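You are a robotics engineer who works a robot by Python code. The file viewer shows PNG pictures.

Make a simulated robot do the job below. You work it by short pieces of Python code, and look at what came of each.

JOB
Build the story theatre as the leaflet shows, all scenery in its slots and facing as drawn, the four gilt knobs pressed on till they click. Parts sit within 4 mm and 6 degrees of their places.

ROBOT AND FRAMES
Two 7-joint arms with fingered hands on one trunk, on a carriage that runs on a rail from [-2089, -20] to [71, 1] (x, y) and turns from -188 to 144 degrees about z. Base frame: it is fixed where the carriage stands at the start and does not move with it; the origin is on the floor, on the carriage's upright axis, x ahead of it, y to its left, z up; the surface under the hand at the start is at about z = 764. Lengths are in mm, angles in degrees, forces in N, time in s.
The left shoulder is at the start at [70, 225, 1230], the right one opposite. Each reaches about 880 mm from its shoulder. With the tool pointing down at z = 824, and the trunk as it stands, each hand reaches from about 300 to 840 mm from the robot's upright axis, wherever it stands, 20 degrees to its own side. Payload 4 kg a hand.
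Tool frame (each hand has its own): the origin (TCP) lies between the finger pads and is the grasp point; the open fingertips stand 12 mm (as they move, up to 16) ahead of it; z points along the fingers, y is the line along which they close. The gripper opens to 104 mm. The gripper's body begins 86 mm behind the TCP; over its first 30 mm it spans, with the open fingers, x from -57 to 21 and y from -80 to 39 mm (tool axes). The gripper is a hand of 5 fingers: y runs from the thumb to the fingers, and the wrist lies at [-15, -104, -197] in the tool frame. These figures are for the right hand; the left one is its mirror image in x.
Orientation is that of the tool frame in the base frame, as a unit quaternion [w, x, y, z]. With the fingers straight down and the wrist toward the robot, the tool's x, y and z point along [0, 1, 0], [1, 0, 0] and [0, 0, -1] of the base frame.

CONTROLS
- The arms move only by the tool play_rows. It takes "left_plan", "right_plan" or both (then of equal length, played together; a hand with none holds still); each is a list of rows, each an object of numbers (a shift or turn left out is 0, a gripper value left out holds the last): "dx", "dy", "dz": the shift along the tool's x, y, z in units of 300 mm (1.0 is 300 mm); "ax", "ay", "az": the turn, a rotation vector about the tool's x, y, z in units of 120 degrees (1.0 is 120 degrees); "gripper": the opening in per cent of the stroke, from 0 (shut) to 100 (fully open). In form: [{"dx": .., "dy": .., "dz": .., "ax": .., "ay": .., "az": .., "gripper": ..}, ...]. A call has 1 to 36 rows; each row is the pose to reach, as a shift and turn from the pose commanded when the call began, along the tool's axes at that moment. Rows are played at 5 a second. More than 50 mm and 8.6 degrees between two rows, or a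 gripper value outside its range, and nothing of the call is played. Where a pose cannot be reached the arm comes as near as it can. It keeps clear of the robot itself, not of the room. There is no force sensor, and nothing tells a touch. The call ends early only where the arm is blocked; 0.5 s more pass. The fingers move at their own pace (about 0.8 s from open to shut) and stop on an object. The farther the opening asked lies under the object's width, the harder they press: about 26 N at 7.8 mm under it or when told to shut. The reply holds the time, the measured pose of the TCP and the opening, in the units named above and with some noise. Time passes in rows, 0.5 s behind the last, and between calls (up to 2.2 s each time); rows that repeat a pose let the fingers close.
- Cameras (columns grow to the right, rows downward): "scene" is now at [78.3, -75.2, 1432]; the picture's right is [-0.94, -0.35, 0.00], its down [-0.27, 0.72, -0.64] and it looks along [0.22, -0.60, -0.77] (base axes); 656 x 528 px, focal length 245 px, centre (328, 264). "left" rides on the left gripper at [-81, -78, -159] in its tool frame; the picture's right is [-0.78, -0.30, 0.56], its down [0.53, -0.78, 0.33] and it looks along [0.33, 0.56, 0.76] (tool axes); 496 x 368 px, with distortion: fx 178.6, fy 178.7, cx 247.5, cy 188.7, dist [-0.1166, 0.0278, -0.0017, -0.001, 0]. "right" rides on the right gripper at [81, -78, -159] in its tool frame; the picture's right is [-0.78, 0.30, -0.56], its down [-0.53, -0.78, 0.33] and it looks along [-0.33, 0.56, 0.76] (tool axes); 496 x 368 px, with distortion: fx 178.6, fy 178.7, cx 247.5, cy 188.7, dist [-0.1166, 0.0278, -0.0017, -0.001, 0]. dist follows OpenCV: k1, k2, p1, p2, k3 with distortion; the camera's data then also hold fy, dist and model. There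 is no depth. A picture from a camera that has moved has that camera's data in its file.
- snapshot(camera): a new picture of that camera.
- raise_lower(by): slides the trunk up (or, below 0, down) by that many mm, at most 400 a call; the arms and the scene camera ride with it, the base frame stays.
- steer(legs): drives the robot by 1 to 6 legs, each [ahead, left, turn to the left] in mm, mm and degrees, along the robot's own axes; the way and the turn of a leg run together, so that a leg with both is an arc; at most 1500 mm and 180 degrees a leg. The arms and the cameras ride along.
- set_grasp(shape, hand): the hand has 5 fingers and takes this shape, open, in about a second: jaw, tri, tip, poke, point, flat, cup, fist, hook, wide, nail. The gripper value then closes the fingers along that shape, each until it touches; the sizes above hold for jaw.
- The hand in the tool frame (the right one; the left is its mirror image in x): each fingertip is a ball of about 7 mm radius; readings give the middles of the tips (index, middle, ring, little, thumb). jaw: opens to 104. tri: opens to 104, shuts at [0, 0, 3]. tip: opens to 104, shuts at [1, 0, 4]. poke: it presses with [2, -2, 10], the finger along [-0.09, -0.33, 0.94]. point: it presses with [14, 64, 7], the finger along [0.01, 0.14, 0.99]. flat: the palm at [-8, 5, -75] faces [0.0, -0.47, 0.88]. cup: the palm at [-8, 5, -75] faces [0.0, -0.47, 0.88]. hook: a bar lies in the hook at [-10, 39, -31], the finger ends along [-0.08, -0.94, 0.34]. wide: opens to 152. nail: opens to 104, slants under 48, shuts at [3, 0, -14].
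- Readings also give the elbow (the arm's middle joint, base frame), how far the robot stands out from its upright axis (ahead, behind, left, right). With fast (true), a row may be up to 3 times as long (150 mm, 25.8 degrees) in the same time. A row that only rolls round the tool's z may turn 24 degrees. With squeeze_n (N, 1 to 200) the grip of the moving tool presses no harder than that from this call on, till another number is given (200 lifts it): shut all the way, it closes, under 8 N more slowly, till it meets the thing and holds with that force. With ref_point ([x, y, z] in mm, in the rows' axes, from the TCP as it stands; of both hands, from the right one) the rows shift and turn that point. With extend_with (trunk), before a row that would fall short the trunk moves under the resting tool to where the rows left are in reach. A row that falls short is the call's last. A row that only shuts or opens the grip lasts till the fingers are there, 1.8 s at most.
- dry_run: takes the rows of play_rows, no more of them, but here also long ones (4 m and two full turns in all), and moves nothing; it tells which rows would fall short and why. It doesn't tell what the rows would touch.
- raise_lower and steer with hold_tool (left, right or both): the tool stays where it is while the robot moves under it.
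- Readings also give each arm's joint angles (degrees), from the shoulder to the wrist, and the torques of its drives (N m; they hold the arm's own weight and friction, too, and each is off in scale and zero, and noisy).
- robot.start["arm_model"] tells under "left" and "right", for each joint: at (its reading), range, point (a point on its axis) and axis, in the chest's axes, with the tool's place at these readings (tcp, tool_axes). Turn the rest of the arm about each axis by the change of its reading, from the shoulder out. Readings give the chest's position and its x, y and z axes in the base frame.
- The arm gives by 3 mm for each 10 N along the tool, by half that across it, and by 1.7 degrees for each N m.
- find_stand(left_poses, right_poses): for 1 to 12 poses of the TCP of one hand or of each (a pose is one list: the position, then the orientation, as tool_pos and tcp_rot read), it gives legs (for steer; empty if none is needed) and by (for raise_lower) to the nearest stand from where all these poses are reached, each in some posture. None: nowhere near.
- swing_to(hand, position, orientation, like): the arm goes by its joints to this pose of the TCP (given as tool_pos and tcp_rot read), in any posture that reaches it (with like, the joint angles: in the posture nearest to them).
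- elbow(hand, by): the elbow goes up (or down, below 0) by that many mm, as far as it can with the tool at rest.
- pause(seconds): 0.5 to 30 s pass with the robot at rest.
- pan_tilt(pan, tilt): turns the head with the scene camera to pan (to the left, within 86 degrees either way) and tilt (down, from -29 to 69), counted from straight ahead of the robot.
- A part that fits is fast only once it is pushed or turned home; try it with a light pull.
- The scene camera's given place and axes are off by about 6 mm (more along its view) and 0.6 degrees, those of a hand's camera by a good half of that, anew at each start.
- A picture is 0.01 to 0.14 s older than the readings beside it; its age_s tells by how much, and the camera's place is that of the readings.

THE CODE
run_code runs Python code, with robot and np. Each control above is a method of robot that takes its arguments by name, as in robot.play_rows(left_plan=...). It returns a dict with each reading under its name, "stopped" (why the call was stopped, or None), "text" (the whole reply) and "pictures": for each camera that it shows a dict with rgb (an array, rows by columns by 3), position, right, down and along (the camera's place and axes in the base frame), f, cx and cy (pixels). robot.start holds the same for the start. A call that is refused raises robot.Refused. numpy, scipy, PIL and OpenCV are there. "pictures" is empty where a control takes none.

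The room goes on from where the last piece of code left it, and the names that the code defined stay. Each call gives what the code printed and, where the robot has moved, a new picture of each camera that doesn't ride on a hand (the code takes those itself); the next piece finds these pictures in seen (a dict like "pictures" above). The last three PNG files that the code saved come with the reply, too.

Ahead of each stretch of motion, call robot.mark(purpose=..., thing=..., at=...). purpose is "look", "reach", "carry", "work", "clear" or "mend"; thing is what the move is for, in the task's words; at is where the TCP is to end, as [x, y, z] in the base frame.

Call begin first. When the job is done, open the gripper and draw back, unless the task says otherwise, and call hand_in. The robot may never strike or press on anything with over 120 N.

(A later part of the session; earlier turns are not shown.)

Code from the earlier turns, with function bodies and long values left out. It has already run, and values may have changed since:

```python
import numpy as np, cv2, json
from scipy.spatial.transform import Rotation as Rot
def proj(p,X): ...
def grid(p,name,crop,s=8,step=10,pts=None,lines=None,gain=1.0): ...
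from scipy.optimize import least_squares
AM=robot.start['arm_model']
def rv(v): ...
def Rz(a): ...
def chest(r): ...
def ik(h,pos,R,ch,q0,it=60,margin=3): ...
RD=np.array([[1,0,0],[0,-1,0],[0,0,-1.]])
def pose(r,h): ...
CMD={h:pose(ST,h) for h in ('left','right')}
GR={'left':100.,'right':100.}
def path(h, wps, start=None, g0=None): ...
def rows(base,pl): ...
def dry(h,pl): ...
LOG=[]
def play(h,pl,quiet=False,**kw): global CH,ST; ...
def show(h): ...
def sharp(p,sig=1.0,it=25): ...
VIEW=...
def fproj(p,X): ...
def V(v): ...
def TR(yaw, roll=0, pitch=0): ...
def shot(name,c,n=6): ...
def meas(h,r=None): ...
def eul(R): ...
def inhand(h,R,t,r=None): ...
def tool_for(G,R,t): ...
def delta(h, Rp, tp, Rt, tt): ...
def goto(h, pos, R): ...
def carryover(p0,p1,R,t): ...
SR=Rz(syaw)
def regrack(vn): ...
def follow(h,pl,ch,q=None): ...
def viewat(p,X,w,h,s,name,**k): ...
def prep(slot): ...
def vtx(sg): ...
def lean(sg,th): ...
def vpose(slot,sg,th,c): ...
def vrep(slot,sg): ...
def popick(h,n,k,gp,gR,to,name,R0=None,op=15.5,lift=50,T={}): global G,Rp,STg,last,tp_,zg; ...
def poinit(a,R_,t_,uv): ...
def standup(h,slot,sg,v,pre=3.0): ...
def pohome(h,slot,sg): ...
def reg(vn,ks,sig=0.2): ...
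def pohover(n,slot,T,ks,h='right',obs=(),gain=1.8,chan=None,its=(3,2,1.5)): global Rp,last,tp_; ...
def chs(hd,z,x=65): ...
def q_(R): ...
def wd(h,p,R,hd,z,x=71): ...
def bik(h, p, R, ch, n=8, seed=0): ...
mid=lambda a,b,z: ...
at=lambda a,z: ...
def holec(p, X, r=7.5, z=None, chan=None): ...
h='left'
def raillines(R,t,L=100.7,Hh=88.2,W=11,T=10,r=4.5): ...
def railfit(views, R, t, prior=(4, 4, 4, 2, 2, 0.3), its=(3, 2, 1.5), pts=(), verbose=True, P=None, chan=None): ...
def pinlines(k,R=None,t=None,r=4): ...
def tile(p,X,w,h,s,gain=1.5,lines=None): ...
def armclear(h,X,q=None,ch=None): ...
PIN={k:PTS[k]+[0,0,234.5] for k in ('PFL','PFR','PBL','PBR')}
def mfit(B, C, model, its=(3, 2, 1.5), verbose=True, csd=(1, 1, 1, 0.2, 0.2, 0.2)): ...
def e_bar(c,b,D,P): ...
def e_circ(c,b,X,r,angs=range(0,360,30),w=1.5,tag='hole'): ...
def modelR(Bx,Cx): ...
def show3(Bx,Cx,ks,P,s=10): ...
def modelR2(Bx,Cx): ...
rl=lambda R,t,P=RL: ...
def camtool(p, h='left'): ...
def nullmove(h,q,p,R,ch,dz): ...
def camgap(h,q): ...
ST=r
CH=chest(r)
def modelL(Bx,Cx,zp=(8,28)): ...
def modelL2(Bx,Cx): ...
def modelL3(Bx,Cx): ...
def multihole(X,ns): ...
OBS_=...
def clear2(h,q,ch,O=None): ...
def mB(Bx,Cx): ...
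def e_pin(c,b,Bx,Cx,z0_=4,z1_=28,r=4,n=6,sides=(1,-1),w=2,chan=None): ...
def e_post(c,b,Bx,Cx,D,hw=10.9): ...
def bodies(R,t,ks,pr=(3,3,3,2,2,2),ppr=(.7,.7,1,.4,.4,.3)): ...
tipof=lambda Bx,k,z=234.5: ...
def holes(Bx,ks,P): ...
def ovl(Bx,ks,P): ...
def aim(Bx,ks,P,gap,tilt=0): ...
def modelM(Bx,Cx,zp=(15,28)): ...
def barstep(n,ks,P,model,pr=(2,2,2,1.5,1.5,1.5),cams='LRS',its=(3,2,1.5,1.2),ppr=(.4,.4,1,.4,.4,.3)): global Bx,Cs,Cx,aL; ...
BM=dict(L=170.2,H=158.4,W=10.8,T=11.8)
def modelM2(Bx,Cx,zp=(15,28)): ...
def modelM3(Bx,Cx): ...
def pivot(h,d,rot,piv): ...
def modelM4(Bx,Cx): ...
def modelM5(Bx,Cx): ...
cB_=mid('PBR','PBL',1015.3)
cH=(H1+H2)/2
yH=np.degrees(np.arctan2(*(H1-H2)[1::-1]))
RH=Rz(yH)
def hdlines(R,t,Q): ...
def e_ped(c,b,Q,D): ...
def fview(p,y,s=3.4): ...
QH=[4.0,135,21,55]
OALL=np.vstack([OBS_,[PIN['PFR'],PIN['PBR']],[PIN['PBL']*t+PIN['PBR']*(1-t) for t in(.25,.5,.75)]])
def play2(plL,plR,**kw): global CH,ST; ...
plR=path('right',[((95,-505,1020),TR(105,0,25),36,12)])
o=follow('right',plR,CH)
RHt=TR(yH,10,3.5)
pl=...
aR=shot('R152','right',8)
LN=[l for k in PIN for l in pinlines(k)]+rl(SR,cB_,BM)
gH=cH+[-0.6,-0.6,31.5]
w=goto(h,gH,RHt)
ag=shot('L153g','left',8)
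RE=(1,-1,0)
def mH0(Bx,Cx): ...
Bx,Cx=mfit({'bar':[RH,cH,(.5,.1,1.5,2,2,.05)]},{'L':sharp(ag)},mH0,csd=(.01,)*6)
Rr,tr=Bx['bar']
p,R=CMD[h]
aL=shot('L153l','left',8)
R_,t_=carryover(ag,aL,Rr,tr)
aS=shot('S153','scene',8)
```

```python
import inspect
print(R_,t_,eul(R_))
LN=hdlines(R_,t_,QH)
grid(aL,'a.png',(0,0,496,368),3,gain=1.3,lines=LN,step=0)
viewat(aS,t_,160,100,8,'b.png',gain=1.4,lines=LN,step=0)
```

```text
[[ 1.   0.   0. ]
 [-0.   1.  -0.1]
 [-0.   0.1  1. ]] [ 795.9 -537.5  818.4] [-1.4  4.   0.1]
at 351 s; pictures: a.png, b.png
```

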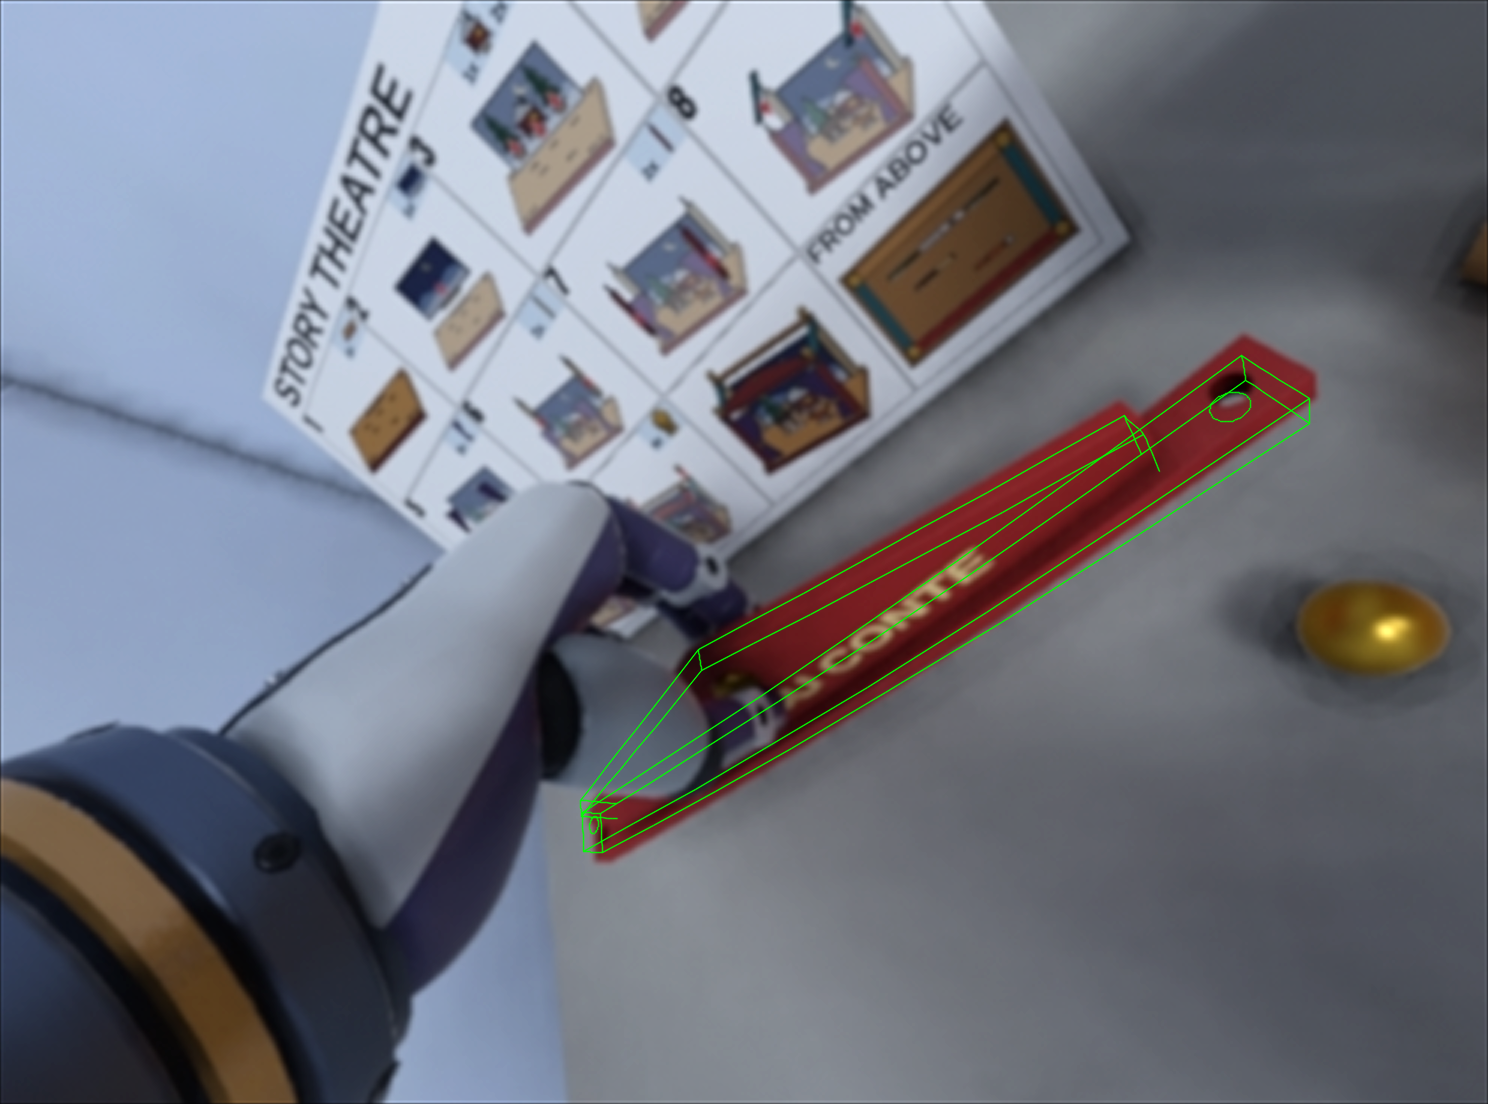

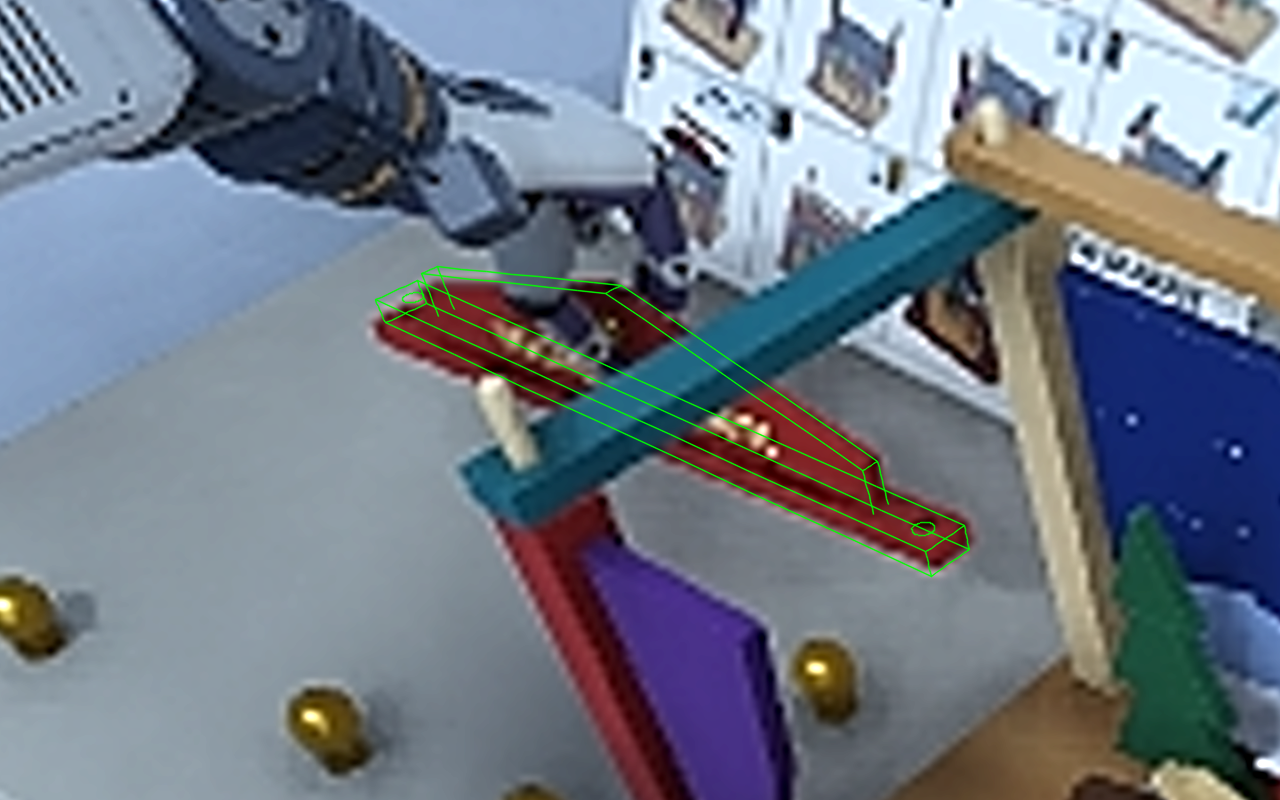

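```python
u=proj(aS,t_)[0];c=(int(u[0]-80),int(u[1]-50));print(c)
fS=lambda x,y:(c[0]+(x-3.5)/8,c[1]+(y-3.5)/8);fL=lambda x,y:((x-1)/3,(y-1)/3)
L,H,W,T=BM['L'],BM['H'],BM['W'],BM['T']
obs=[(aL,(-L,-W,0),fL(1245,335)),(aL,(-L,W,0),fL(1316,375)),(aL,(-L,W,-T),fL(1317,400)),(aL,(-H,0,0),(410.5,129.5)),(aL,(L,W,-T),fL(610,863)),(aL,(-135,-4,21),fL(1122,400)),
 (aS,(-H,0,0),fS(922,526)),(aS,(-L,W,-T),fS(932,572)),(aS,(L,W,-T),fS(380,341)),(aS,(L,W,0),fS(373,321))]
def f(x):
    R=rv(x[:3])@R_;t=t_+x[3:]
    return np.r_[np.concatenate([fproj(p,np.array([R@X+t]))[0]-uv for p,X,uv in obs]),x[:3]/8,x[3:]/6]
s=least_squares(f,np.zeros(6));print(s.x,np.round(s.fun,1))
R1,t1=rv(s.x[:3])@R_,t_+s.x[3:]
RE=(1,-1,0)
def modelH0(Bx,Cx):
    m=e_bar('L','bar',{'t-':(.01,.08,4,RE),'b+':(.02,.95,24,RE),'et-':(.2,.8,4,RE),'v-+':(.2,.8,3,RE)},BM)+e_circ('L','bar',(-BM['H'],0,0),4.7)+e_ped('L','bar',QH,{'k-':(.05,.85,10,RE)})
    m+=e_bar('S','bar',{'b+':(.03,.4,8,RE),'b+2':(.65,.72,2,RE),'b+3':(.8,.97,4,RE),'eb-':(.2,.8,3,RE),'t-':(.01,.08,3,RE),'et+':(.2,.8,2,RE)},BM)+e_ped('S','bar',QH,{'k-':(.05,.45,5,RE),'k+':(.6,.95,3,RE)})
    return m
Cs={'L':aL,'S':aS}
Bx,Cx=mfit({'bar':[R1,t1,(3,3,3,3,3,3)]},Cs,modelH0,its=(2.5,2,1.5))
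R2,t2=Bx['bar'];print(eul(R2),t2,inhand('left',R2,t2)[1])
LN=hdlines(R2,t2,QH)
grid(Cx['L'],'a.png',(170,90,460,300),5,gain=1.3,lines=LN,step=0)
viewat(Cx['S'],t2,100,60,12,'b.png',gain=1.4,lines=LN,step=0)
```

```text
(136, 159)
[ 1.5  1.5  1.4 -2.4  2.5  0.7] [-0.5  0.4 -0.   0.   0.3  0.4  0.1 -0.4  0.6 -0.1  0.3  0.1  0.6 -0.9  0.4 -0.8 -0.  -0.4 -0.4 -0.8  0.2  0.2  0.2 -0.4  0.4  0.1]
L:bar:t- 4 0.10/0.03; L:bar:b+ 24 -0.01/0.07; L:bar:et- 4 0.32/0.07; L:bar:v-+ 3 -0.23/0.20; L:bar:hole 12 0.80/0.71; L:bar:k- 10 0.06/0.29; S:bar:b+ 8 0.04/0.05; S:bar:b+2 2 -0.23/0.11; S:bar:b+3 4 -0.02/0.14; S:bar:eb- 3 -0.04/0.06; S:bar:t- 3 -0.12/0.12; S:bar:et+ 2 0.07/0.10; S:bar:k- 5 0.05/0.26; S:bar:k+ 3 -0.06/0.32
cams {'L': [0.22, 0.34, 0.02, 0.01, -0.04, -0.04], 'S': [-0.17, -0.19, 0.11, -0.08, 0.01, -0.07]}
[-0.3  7.   1.8] [ 793.1 -536.3  817.8] [-10.   -1.4  31.6]
at 351 s; pictures: a.png, b.png
```

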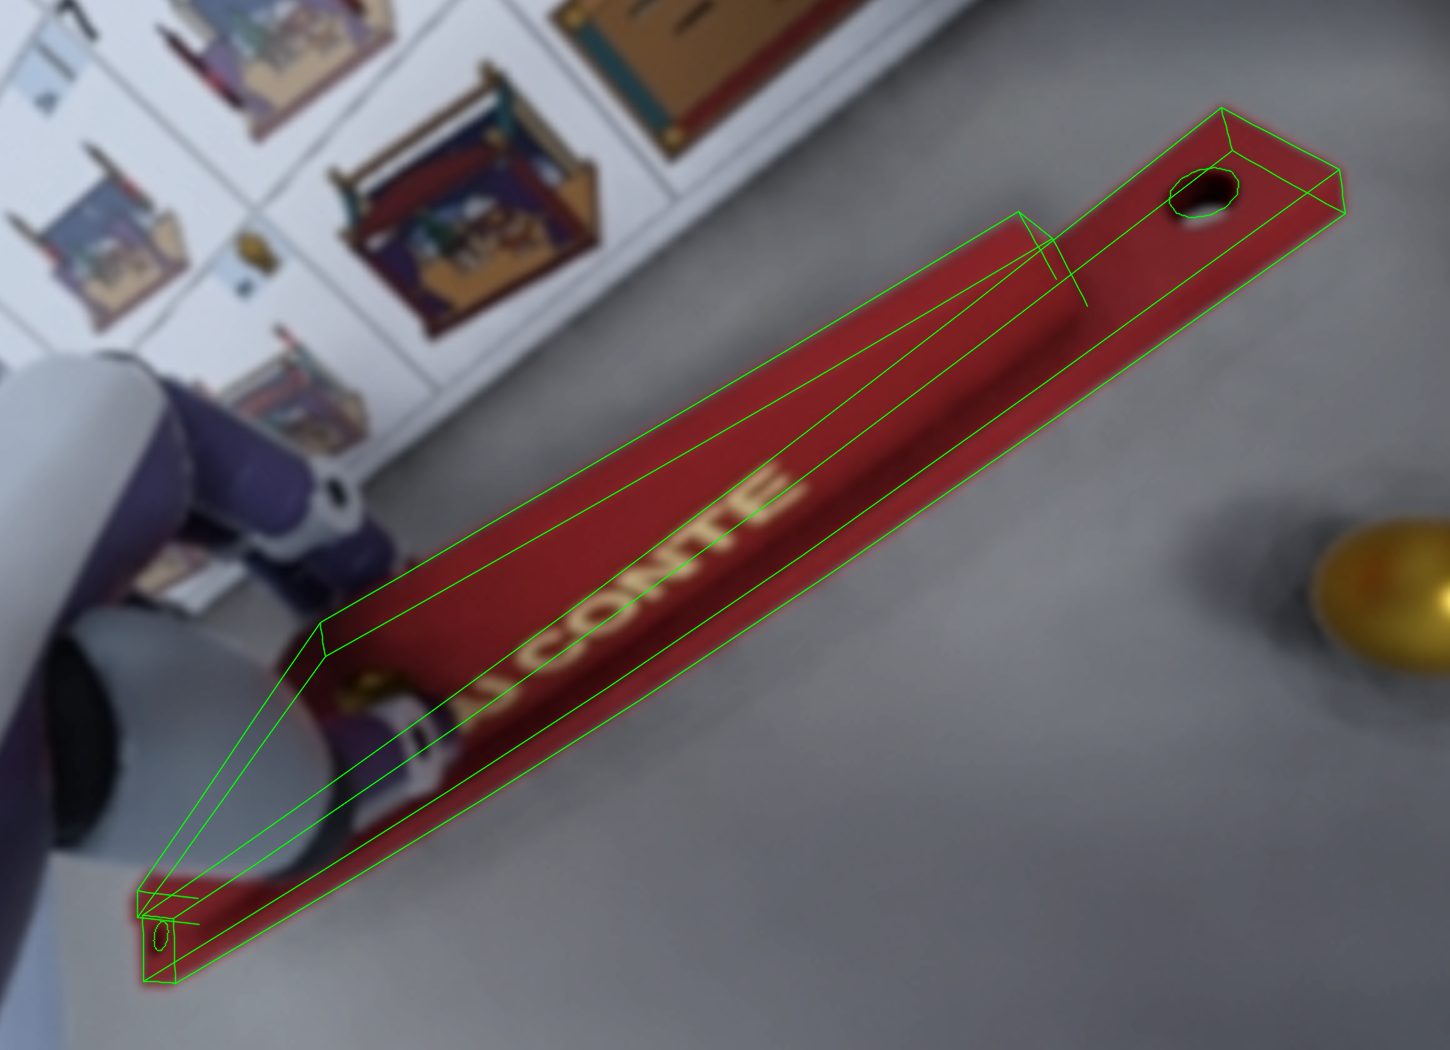

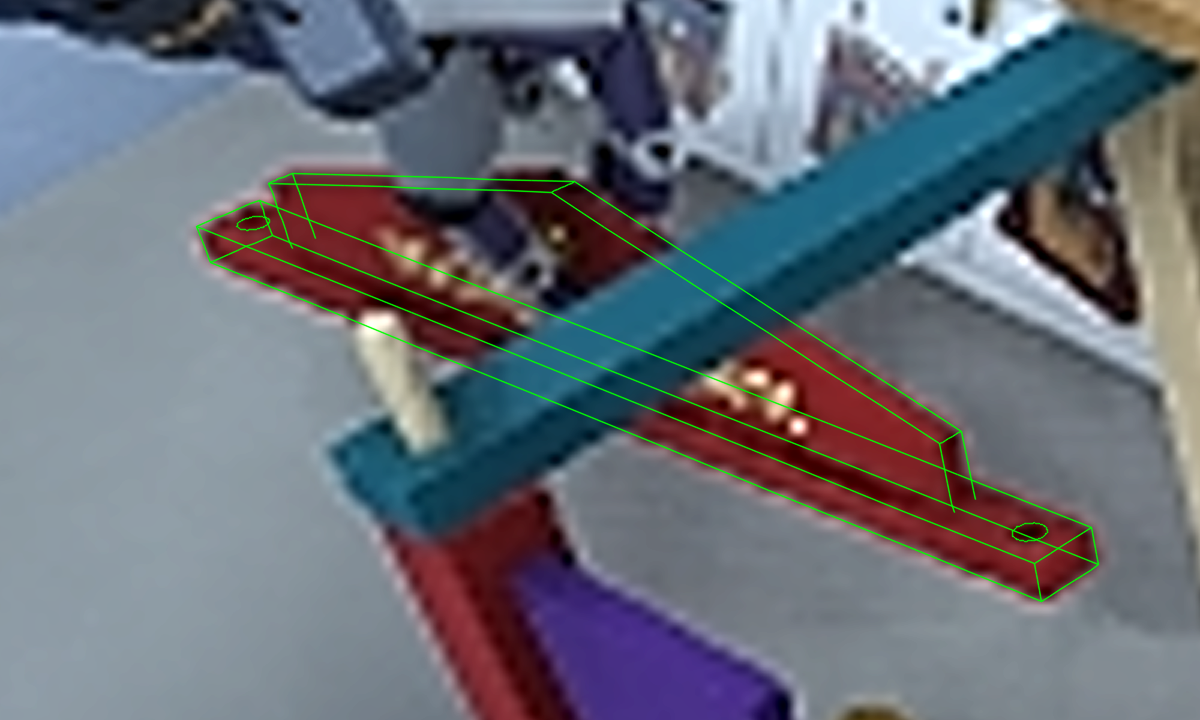

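```python
print(list(VIEW)[-16:]);print(ST['left_fingertips'],ST['left_opening'])
for k in list(VIEW)[-16:]:
    p=V(k);print(k,np.round(p['position']))
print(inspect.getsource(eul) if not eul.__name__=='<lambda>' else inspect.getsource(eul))
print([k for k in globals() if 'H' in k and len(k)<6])
print(Rr,tr)
```

```text
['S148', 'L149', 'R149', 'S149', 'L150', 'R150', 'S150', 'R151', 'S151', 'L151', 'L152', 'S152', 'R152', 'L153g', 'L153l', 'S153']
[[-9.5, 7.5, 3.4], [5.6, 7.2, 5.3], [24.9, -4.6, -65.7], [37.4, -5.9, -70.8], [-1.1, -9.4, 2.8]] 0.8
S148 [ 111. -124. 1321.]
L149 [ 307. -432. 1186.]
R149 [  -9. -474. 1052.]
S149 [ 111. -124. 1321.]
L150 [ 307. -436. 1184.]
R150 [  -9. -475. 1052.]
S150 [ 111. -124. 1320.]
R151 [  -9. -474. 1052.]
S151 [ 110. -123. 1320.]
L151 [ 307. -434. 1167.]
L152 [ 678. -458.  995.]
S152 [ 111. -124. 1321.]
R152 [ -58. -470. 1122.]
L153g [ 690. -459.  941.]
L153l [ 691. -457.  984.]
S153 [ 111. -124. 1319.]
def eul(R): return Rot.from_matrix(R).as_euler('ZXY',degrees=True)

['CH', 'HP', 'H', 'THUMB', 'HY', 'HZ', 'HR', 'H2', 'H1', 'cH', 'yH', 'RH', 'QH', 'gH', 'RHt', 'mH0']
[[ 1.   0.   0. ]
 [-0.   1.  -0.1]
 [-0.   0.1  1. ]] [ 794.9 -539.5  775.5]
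at 351 s; pictures: none, as the robot has not moved
```

```python
print(cH,yH,RH,QH)
p152=sharp(V('L152'));pg=sharp(V('L153g'))
Rh0=Rz(yH);th0=np.r_[cH[:2],776.3]
LN=hdlines(Rh0,th0,QH)
def crop(p,LN,name,s,gain=1.4,m=8):
    U=np.concatenate([fproj(p,np.array(l)) for l in LN]);c=(int(U[:,0].min()-m),int(U[:,1].min()-m),int(U[:,0].max()+m),int(U[:,1].max()+m));grid(p,name,c,s,gain=gain,lines=None,step=10);return c
print(crop(p152,LN,'a.png',7),crop(pg,LN,'b.png',5),crop(aL,hdlines(R2,t2,QH),'c.png',5))
```

```text
[ 797.1 -538.8  775.5] -1.2910246587125263 [[ 1.  0.  0.]
 [-0.  1. -0.]
 [-0.  0.  1.]] [4.0, 135, 21, 55]
(206, 147, 425, 293) (183, 111, 441, 292) (188, 103, 446, 294)
at 351 s; pictures: a.png, b.png, c.png
```

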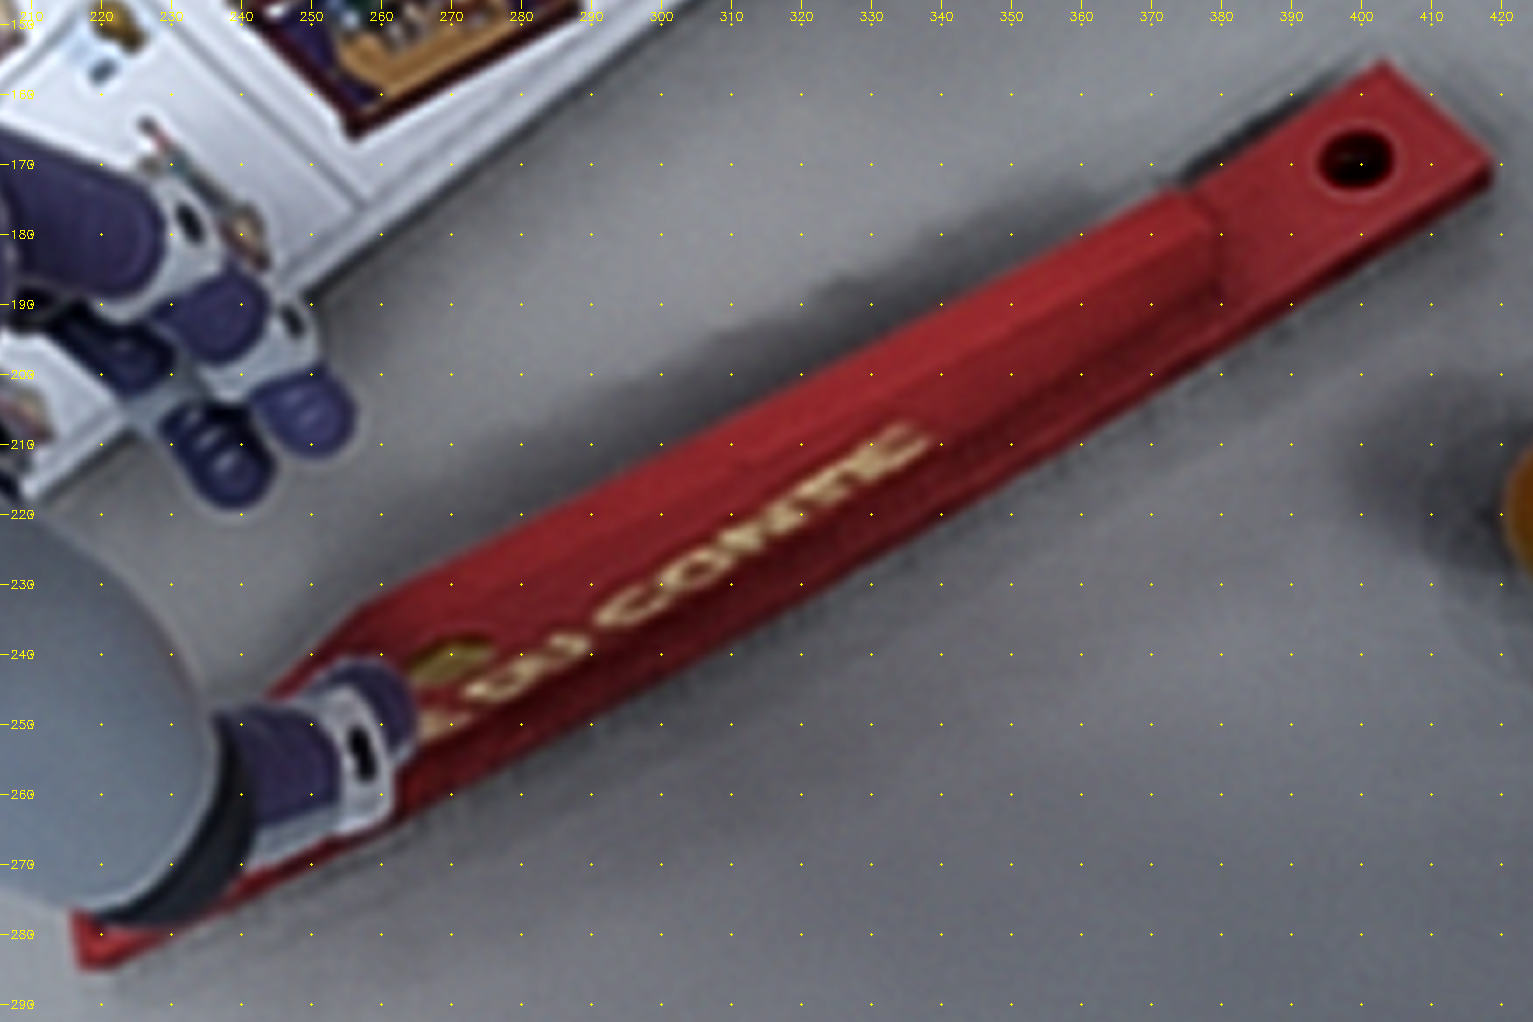

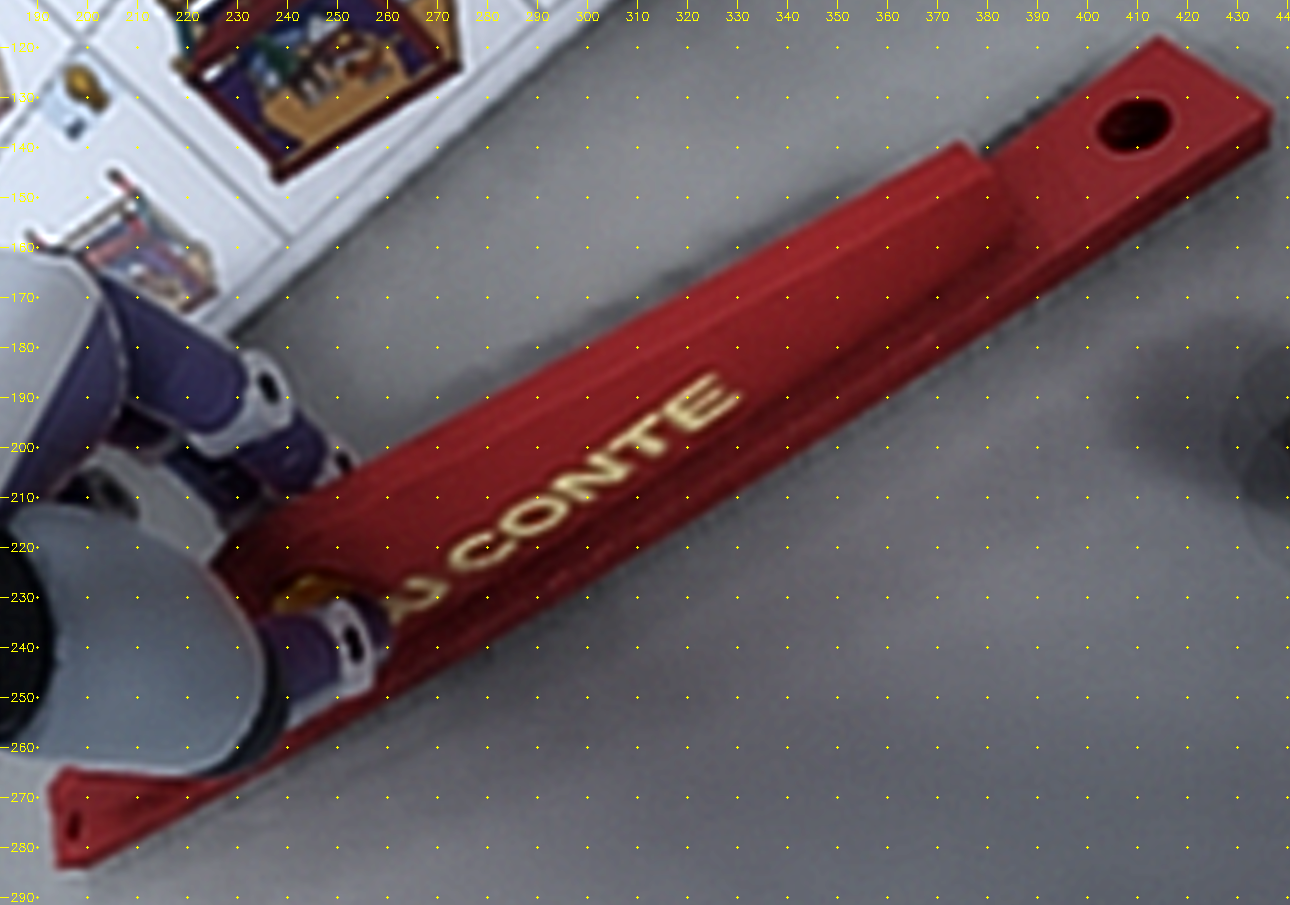

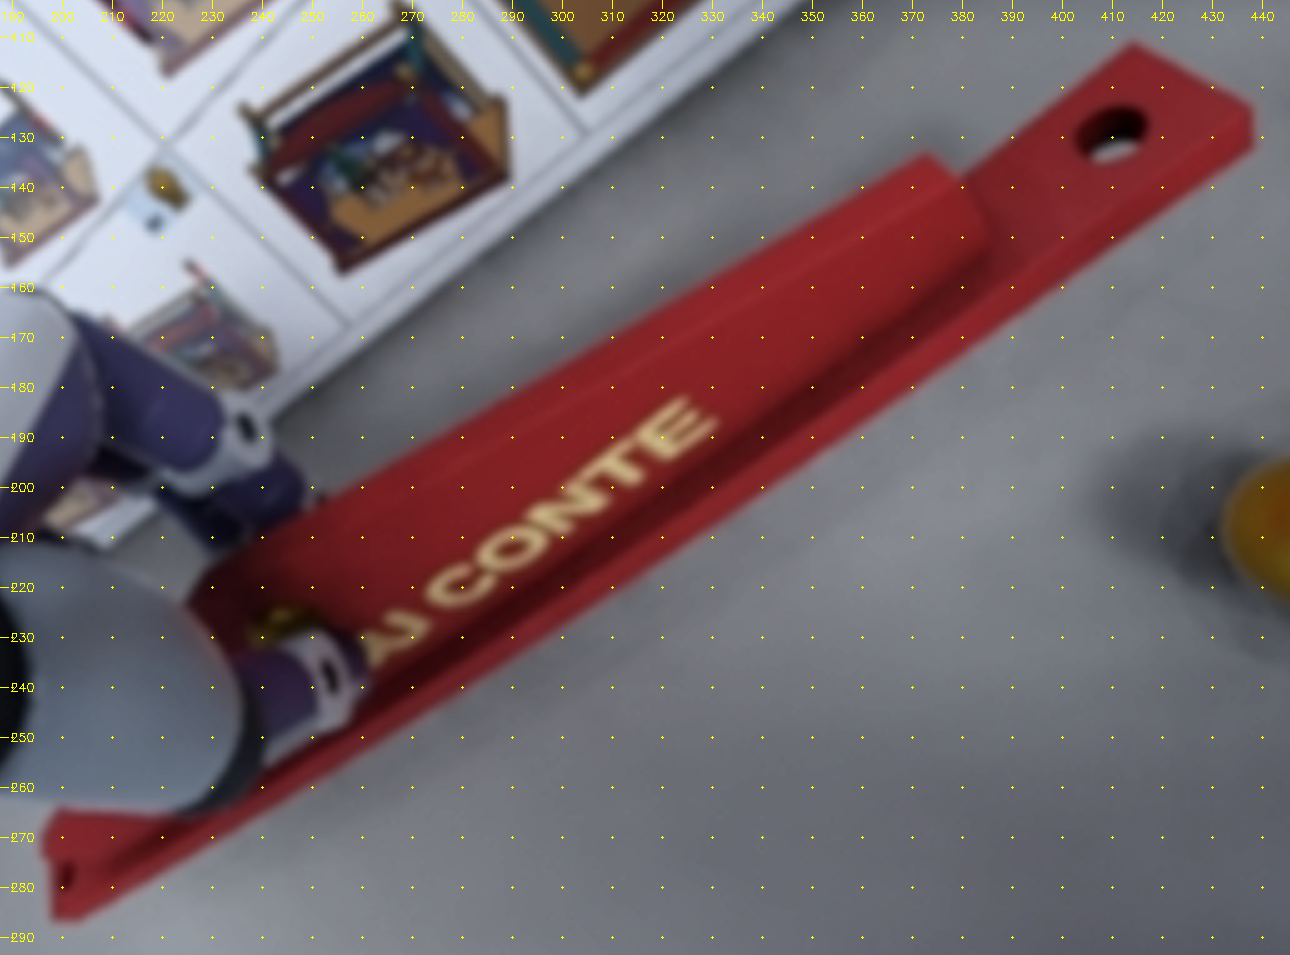

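```python
def PT(Q):
    hw,y0,x1,z1,z2=Q
    return dict(bt=(-L,-W,0),ft=(-L,W,0),fb=(-L,W,-T),h=(-H,0,0),sb=(-x1,y0-hw,z1),sf=(-x1,y0+hw,z1),gb=(-x1,y0+hw,0),pk=(0,y0-hw,z2),h2=(H,0,0),fb2=(L,W,-T),ft2=(L,W,0))
O=[(p152,0,dict(bt=(403.1,155.3),ft=(419,169.1),fb=(418.7,172.9),h=(399.3,169.4),sb=(373,173.4),sf=(378.9,177.3),gb=(379.6,187.3),pk=(256.7,233.3),fb2=(221,285),ft2=(217,284.8))),
 (pg,1,dict(bt=(414.6,117.6),ft=(437,133),fb=(436.6,140),h=(409.6,135.6),sb=(374.6,138.8),sf=(381,143.8),gb=(385.6,157.6),h2=(197.4,275.8),fb2=(200.2,284.2),ft2=(194,284.2),pk=(232,213.5))),
 (aL,2,dict(bt=(414.2,110.8),ft=(438.2,123.6),fb=(438.4,132.2),h=(410,129.6),sb=(373,132.8),sf=(380.6,138.8),gb=(385.6,150.6),h2=(200.8,277.8),fb2=(203.6,286.8),ft2=(198,286.6)))]
P0=[(Rh0,th0),(Rh0,th0),(R2,t2)]
def f(x):
    P=PT(x[:5]);r=[]
    for p,i,D in O:
        R=rv(x[5+6*i:8+6*i])@P0[i][0];t=P0[i][1]+x[8+6*i:11+6*i]
        for k,uv in D.items(): r.append((fproj(p,np.array([R@P[k]+t]))[0]-uv)*(0.3 if k in('pk','gb') else 1))
    return np.r_[np.concatenate(r),x[5:11]/[.2,.2,3,8,8,8],x[11:]/20]
s=least_squares(f,np.r_[4,0,135,21,55,np.zeros(18)]);print(np.round(s.x[:5],2));print(np.round(s.fun[:62],1))
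for i in range(3): print(eul(rv(s.x[5+6*i:8+6*i])@P0[i][0]),P0[i][1]+s.x[8+6*i:11+6*i])
```

```text
[  3.9  -0.9 135.2  20.   57. ]
[-0.1 -0.4 -0.3  0.2  0.1  0.4  0.4 -0.4  0.3 -0.6 -0.7  1.   0.5 -0.9  0.4 -0.3  0.5 -0.2 -0.5  0.4 -0.6  0.5 -0.1 -0.6  0.1  0.6  0.5 -0.3  0.  -0.5  0.1
  0.4  0.1 -0.4  0.  -0.5  0.1  0.2 -0.   0.1 -0.5  0.7 -0.4 -0.1 -0.1  0.6  0.2  0.5  0.3 -1.1  0.4  0.2 -0.4 -0.2  0.2  0.1  0.  -0.1  0.4 -0.  -0.4  0.2]
[-1.5 -0.  -0. ] [ 795.9 -539.4  776.4]
[-1.2  3.9  0.1] [ 794.8 -538.6  775.8]
[-0.2  4.2  2. ] [ 793.8 -535.2  819.6]
at 351 s; pictures: none, as the robot has not moved
```

```python
QH=[3.9,135.2,20,57]
Rb=Rot.from_euler('ZXY',[-.25,3.7,1.9],degrees=True).as_matrix();tb=np.array([793.5,-535.7,818.7])
Bx={'bar':(Rb,tb)};Cs={'L':aL,'S':aS}
GH=inhand('left',Rb,tb)
pT,RT_=tool_for(GH,SR,mid('PFR','PFL',1015.5));print(pT,eul(RT_@RD.T),CMD['left'][0],meas('left')[0])
pc,Rc=delta('left',Rb,tb,SR,mid('PFR','PFL',1015.5));print(pc,eul(Rc@RD.T))
P1=pc+[250,0,38]
pl=path('left',[((788,-520,950),None,0,30),((745,-430,1080),Rc,0,36),(P1,Rc,0,30)])
F=follow('left',pl,CH)
for (p,R,g_),(q,e,m) in zip(pl,F):
    Rr_,tr_=R@GH[0],p+R@GH[1]
    print(np.round(p),np.round(q),round(e,1),round(m),camgap('left',q),'ends',np.round(Rr_@[-L,0,-T]+tr_),np.round(Rr_@[L,0,-T]+tr_))
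print(dry('left',pl))
for x in(65,-60,-120,-185):
    ch=chs(-84.4,CH[0][2],x);q,e=ik('left',pc,Rc,ch,F[-1][0]);rg=np.array(AM['left']['range']);print(x,np.round(q),e,min((q-rg[:,0]).min(),(rg[:,1]-q).min()),camgap('left',q),bik('left',pc,Rc,ch)[0])
print(rg.tolist())
```

```text
[ 398.5 -338.  1047.6] [ -4.7  -7.3 -11.7] [ 793.3 -534.1  853.3] [ 797.6 -535.7  850.7]
[ 394.2 -336.3 1050.2] [ -4.9  -7.1 -11.9]
[ 792. -531.  877.] [ 101.   72. -117.   54.  118.  -39.  -38.] 0.0 30 106 ends [ 617. -529.  839.] [ 958. -531.  829.]
[ 791. -527.  902.] [ 105.   73. -118.   56.  115.  -42.  -35.] 0.0 29 106 ends [ 616. -525.  863.] [ 956. -527.  853.]
[ 789. -524.  926.] [ 109.   74. -118.   57.  112.  -45.  -33.] 0.0 29 106 ends [ 615. -522.  887.] [ 955. -524.  877.]
[ 788. -520.  950.] [ 113.   75. -118.   58.  109.  -48.  -32.] 0.0 29 106 ends [ 614. -518.  911.] [ 954. -520.  901.]
[ 779. -502.  976.] [ 119.   79. -117.   65.  103.  -52.  -28.] 0.0 30 106 ends [ 605. -498.  936.] [ 945. -505.  928.]
[ 771. -484. 1002.] [ 124.   83. -116.   70.   99.  -56.  -26.] 0.0 31 105 ends [ 597. -479.  961.] [ 937. -490.  955.]
[ 762. -466. 1028.] [ 128.   86. -114.   75.   95.  -61.  -25.] 0.0 33 105 ends [ 589. -459.  986.] [ 929. -474.  982.]
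[ 754. -448. 1054.] [ 132.   89. -111.   79.   92.  -66.  -24.] 0.0 36 104 ends [ 580. -439. 1011.] [ 920. -459. 1010.]
[ 745. -430. 1080.] [ 135.   91. -108.   82.   91.  -71.  -23.] 0.0 35 103 ends [ 572. -420. 1036.] [ 912. -444. 1037.]
[ 725. -411. 1082.] [ 137.   94. -107.   89.   88.  -74.  -20.] 0.0 33 103 ends [ 552. -401. 1037.] [ 892. -425. 1038.]
[ 705. -393. 1083.] [ 138.   98. -105.   95.   86.  -78.  -16.] 0.0 32 104 ends [ 532. -382. 1039.] [ 871. -406. 1040.]
[ 684. -374. 1085.] [ 139.  101. -103.  101.   85.  -81.  -14.] 0.0 31 104 ends [ 512. -364. 1040.] [ 851. -387. 1042.]
[ 664. -355. 1087.] [ 140.  104. -101.  107.   85.  -84.  -11.] 0.0 30 105 ends [ 492. -345. 1042.] [ 831. -369. 1043.]
[ 644. -336. 1088.] [141. 106. -99. 112.  85. -87.  -8.] 0.0 28 105 ends [ 471. -326. 1044.] [ 811. -350. 1045.]
every row is in reach
left fingertips at the last pose, as now bent (base frame): [[640.0, -345.0, 1080.0], [655.0, -346.0, 1082.0], [661.0, -326.0, 1153.0], [672.0, -324.0, 1160.0], [649.0, -329.0, 1081.0]]
65 [123.  84. -88. 141.  86. -88.  42.] 29.225920757825765 3.0 107 -29.19565167363516
-60 [ 139.  106. -103.  136.   81.  -85.   15.] 0.009736173958267211 8.427648858138696 107 8.436969235612253
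-120 [ 139.  110. -102.  127.   82.  -84.    3.] 0.05643388256929702 17.4626717626347 107 17.489289460715966
-185 [ 139.  110. -102.  115.   83.  -83.   -9.] 0.011085564693808824 28.693860838459585 105 28.348063677459294
[[-66.0, 170.0], [-23.0, 147.0], [-147.0, 147.0], [2.0, 144.0], [-164.0, 164.0], [-115.0, 115.0], [-172.0, 172.0]]
at 351 s; pictures: scene
```

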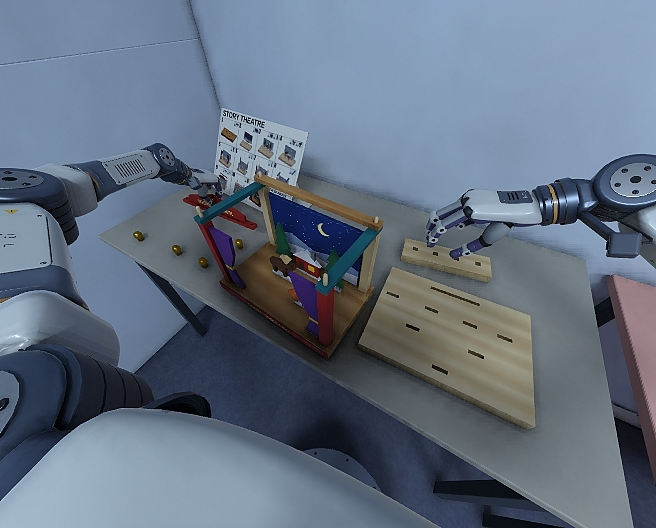

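```python
P1=pc+[190,0,48]
pl=path('left',[((789,-522,940),None,0,30),((748,-432,1088),Rc,0,36),((640,-352,1098),Rc,0,34),(P1,Rc,0,22)])
F=follow('left',pl,CH);print([(round(e,1),round(m)) for q,e,m in F])
print(dry('left',pl))
if min(m for q,e,m in F)>14:
    robot.mark(purpose='carry',thing='header',at=[float(v) for v in np.round(pT)])
    play('left',pl)
    print(ST['left_fingertips'],ST['left_opening'])
    pL=shot('L154','left',6);pS=shot('S154','scene',6)
    R_,t_=carryover(aL,pL,Rb,tb);LN=hdlines(R_,t_,QH)
    grid(pL,'a.png',(0,0,496,368),3,gain=1.3,lines=LN,step=0)
    viewat(pS,t_,160,100,8,'b.png',gain=1.4,lines=LN,step=0)
```

```text
[(0.0, 30), (0.0, 29), (0.0, 29), (0.0, 29), (0.0, 31), (0.0, 33), (0.0, 36), (0.0, 34), (0.0, 32), (0.0, 31), (0.0, 30), (0.0, 29), (0.0, 27), (0.0, 26), (0.0, 23)]
every row is in reach
left fingertips at the last pose, as now bent (base frame): [[580.0, -345.0, 1090.0], [595.0, -346.0, 1092.0], [601.0, -326.0, 1164.0], [612.0, -324.0, 1171.0], [589.0, -329.0, 1091.0]]
left t 354.7 pos [ 590.1 -337.1 1092.5] err [ 5.9 -0.8 -5.7] rot err [-0.26, -0.12, -0.1] open 2.0 q [139.8, 105.1, -97.6, 121.5, 85.1, -88.0, 1.8] tq [2.75, -8.63, 4.3, -0.93, -0.38, 0.7, 0.04] elb [623.7, 28.0, 1059.1] chestz 1117.0
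[[-9.0, 9.5, 3.7], [9.8, 7.4, 3.9], [24.9, -4.6, -65.7], [37.4, -5.9, -70.8], [-1.1, -9.4, 2.8]] 2.0
at 355 s; pictures: scene, a.png, b.png
```

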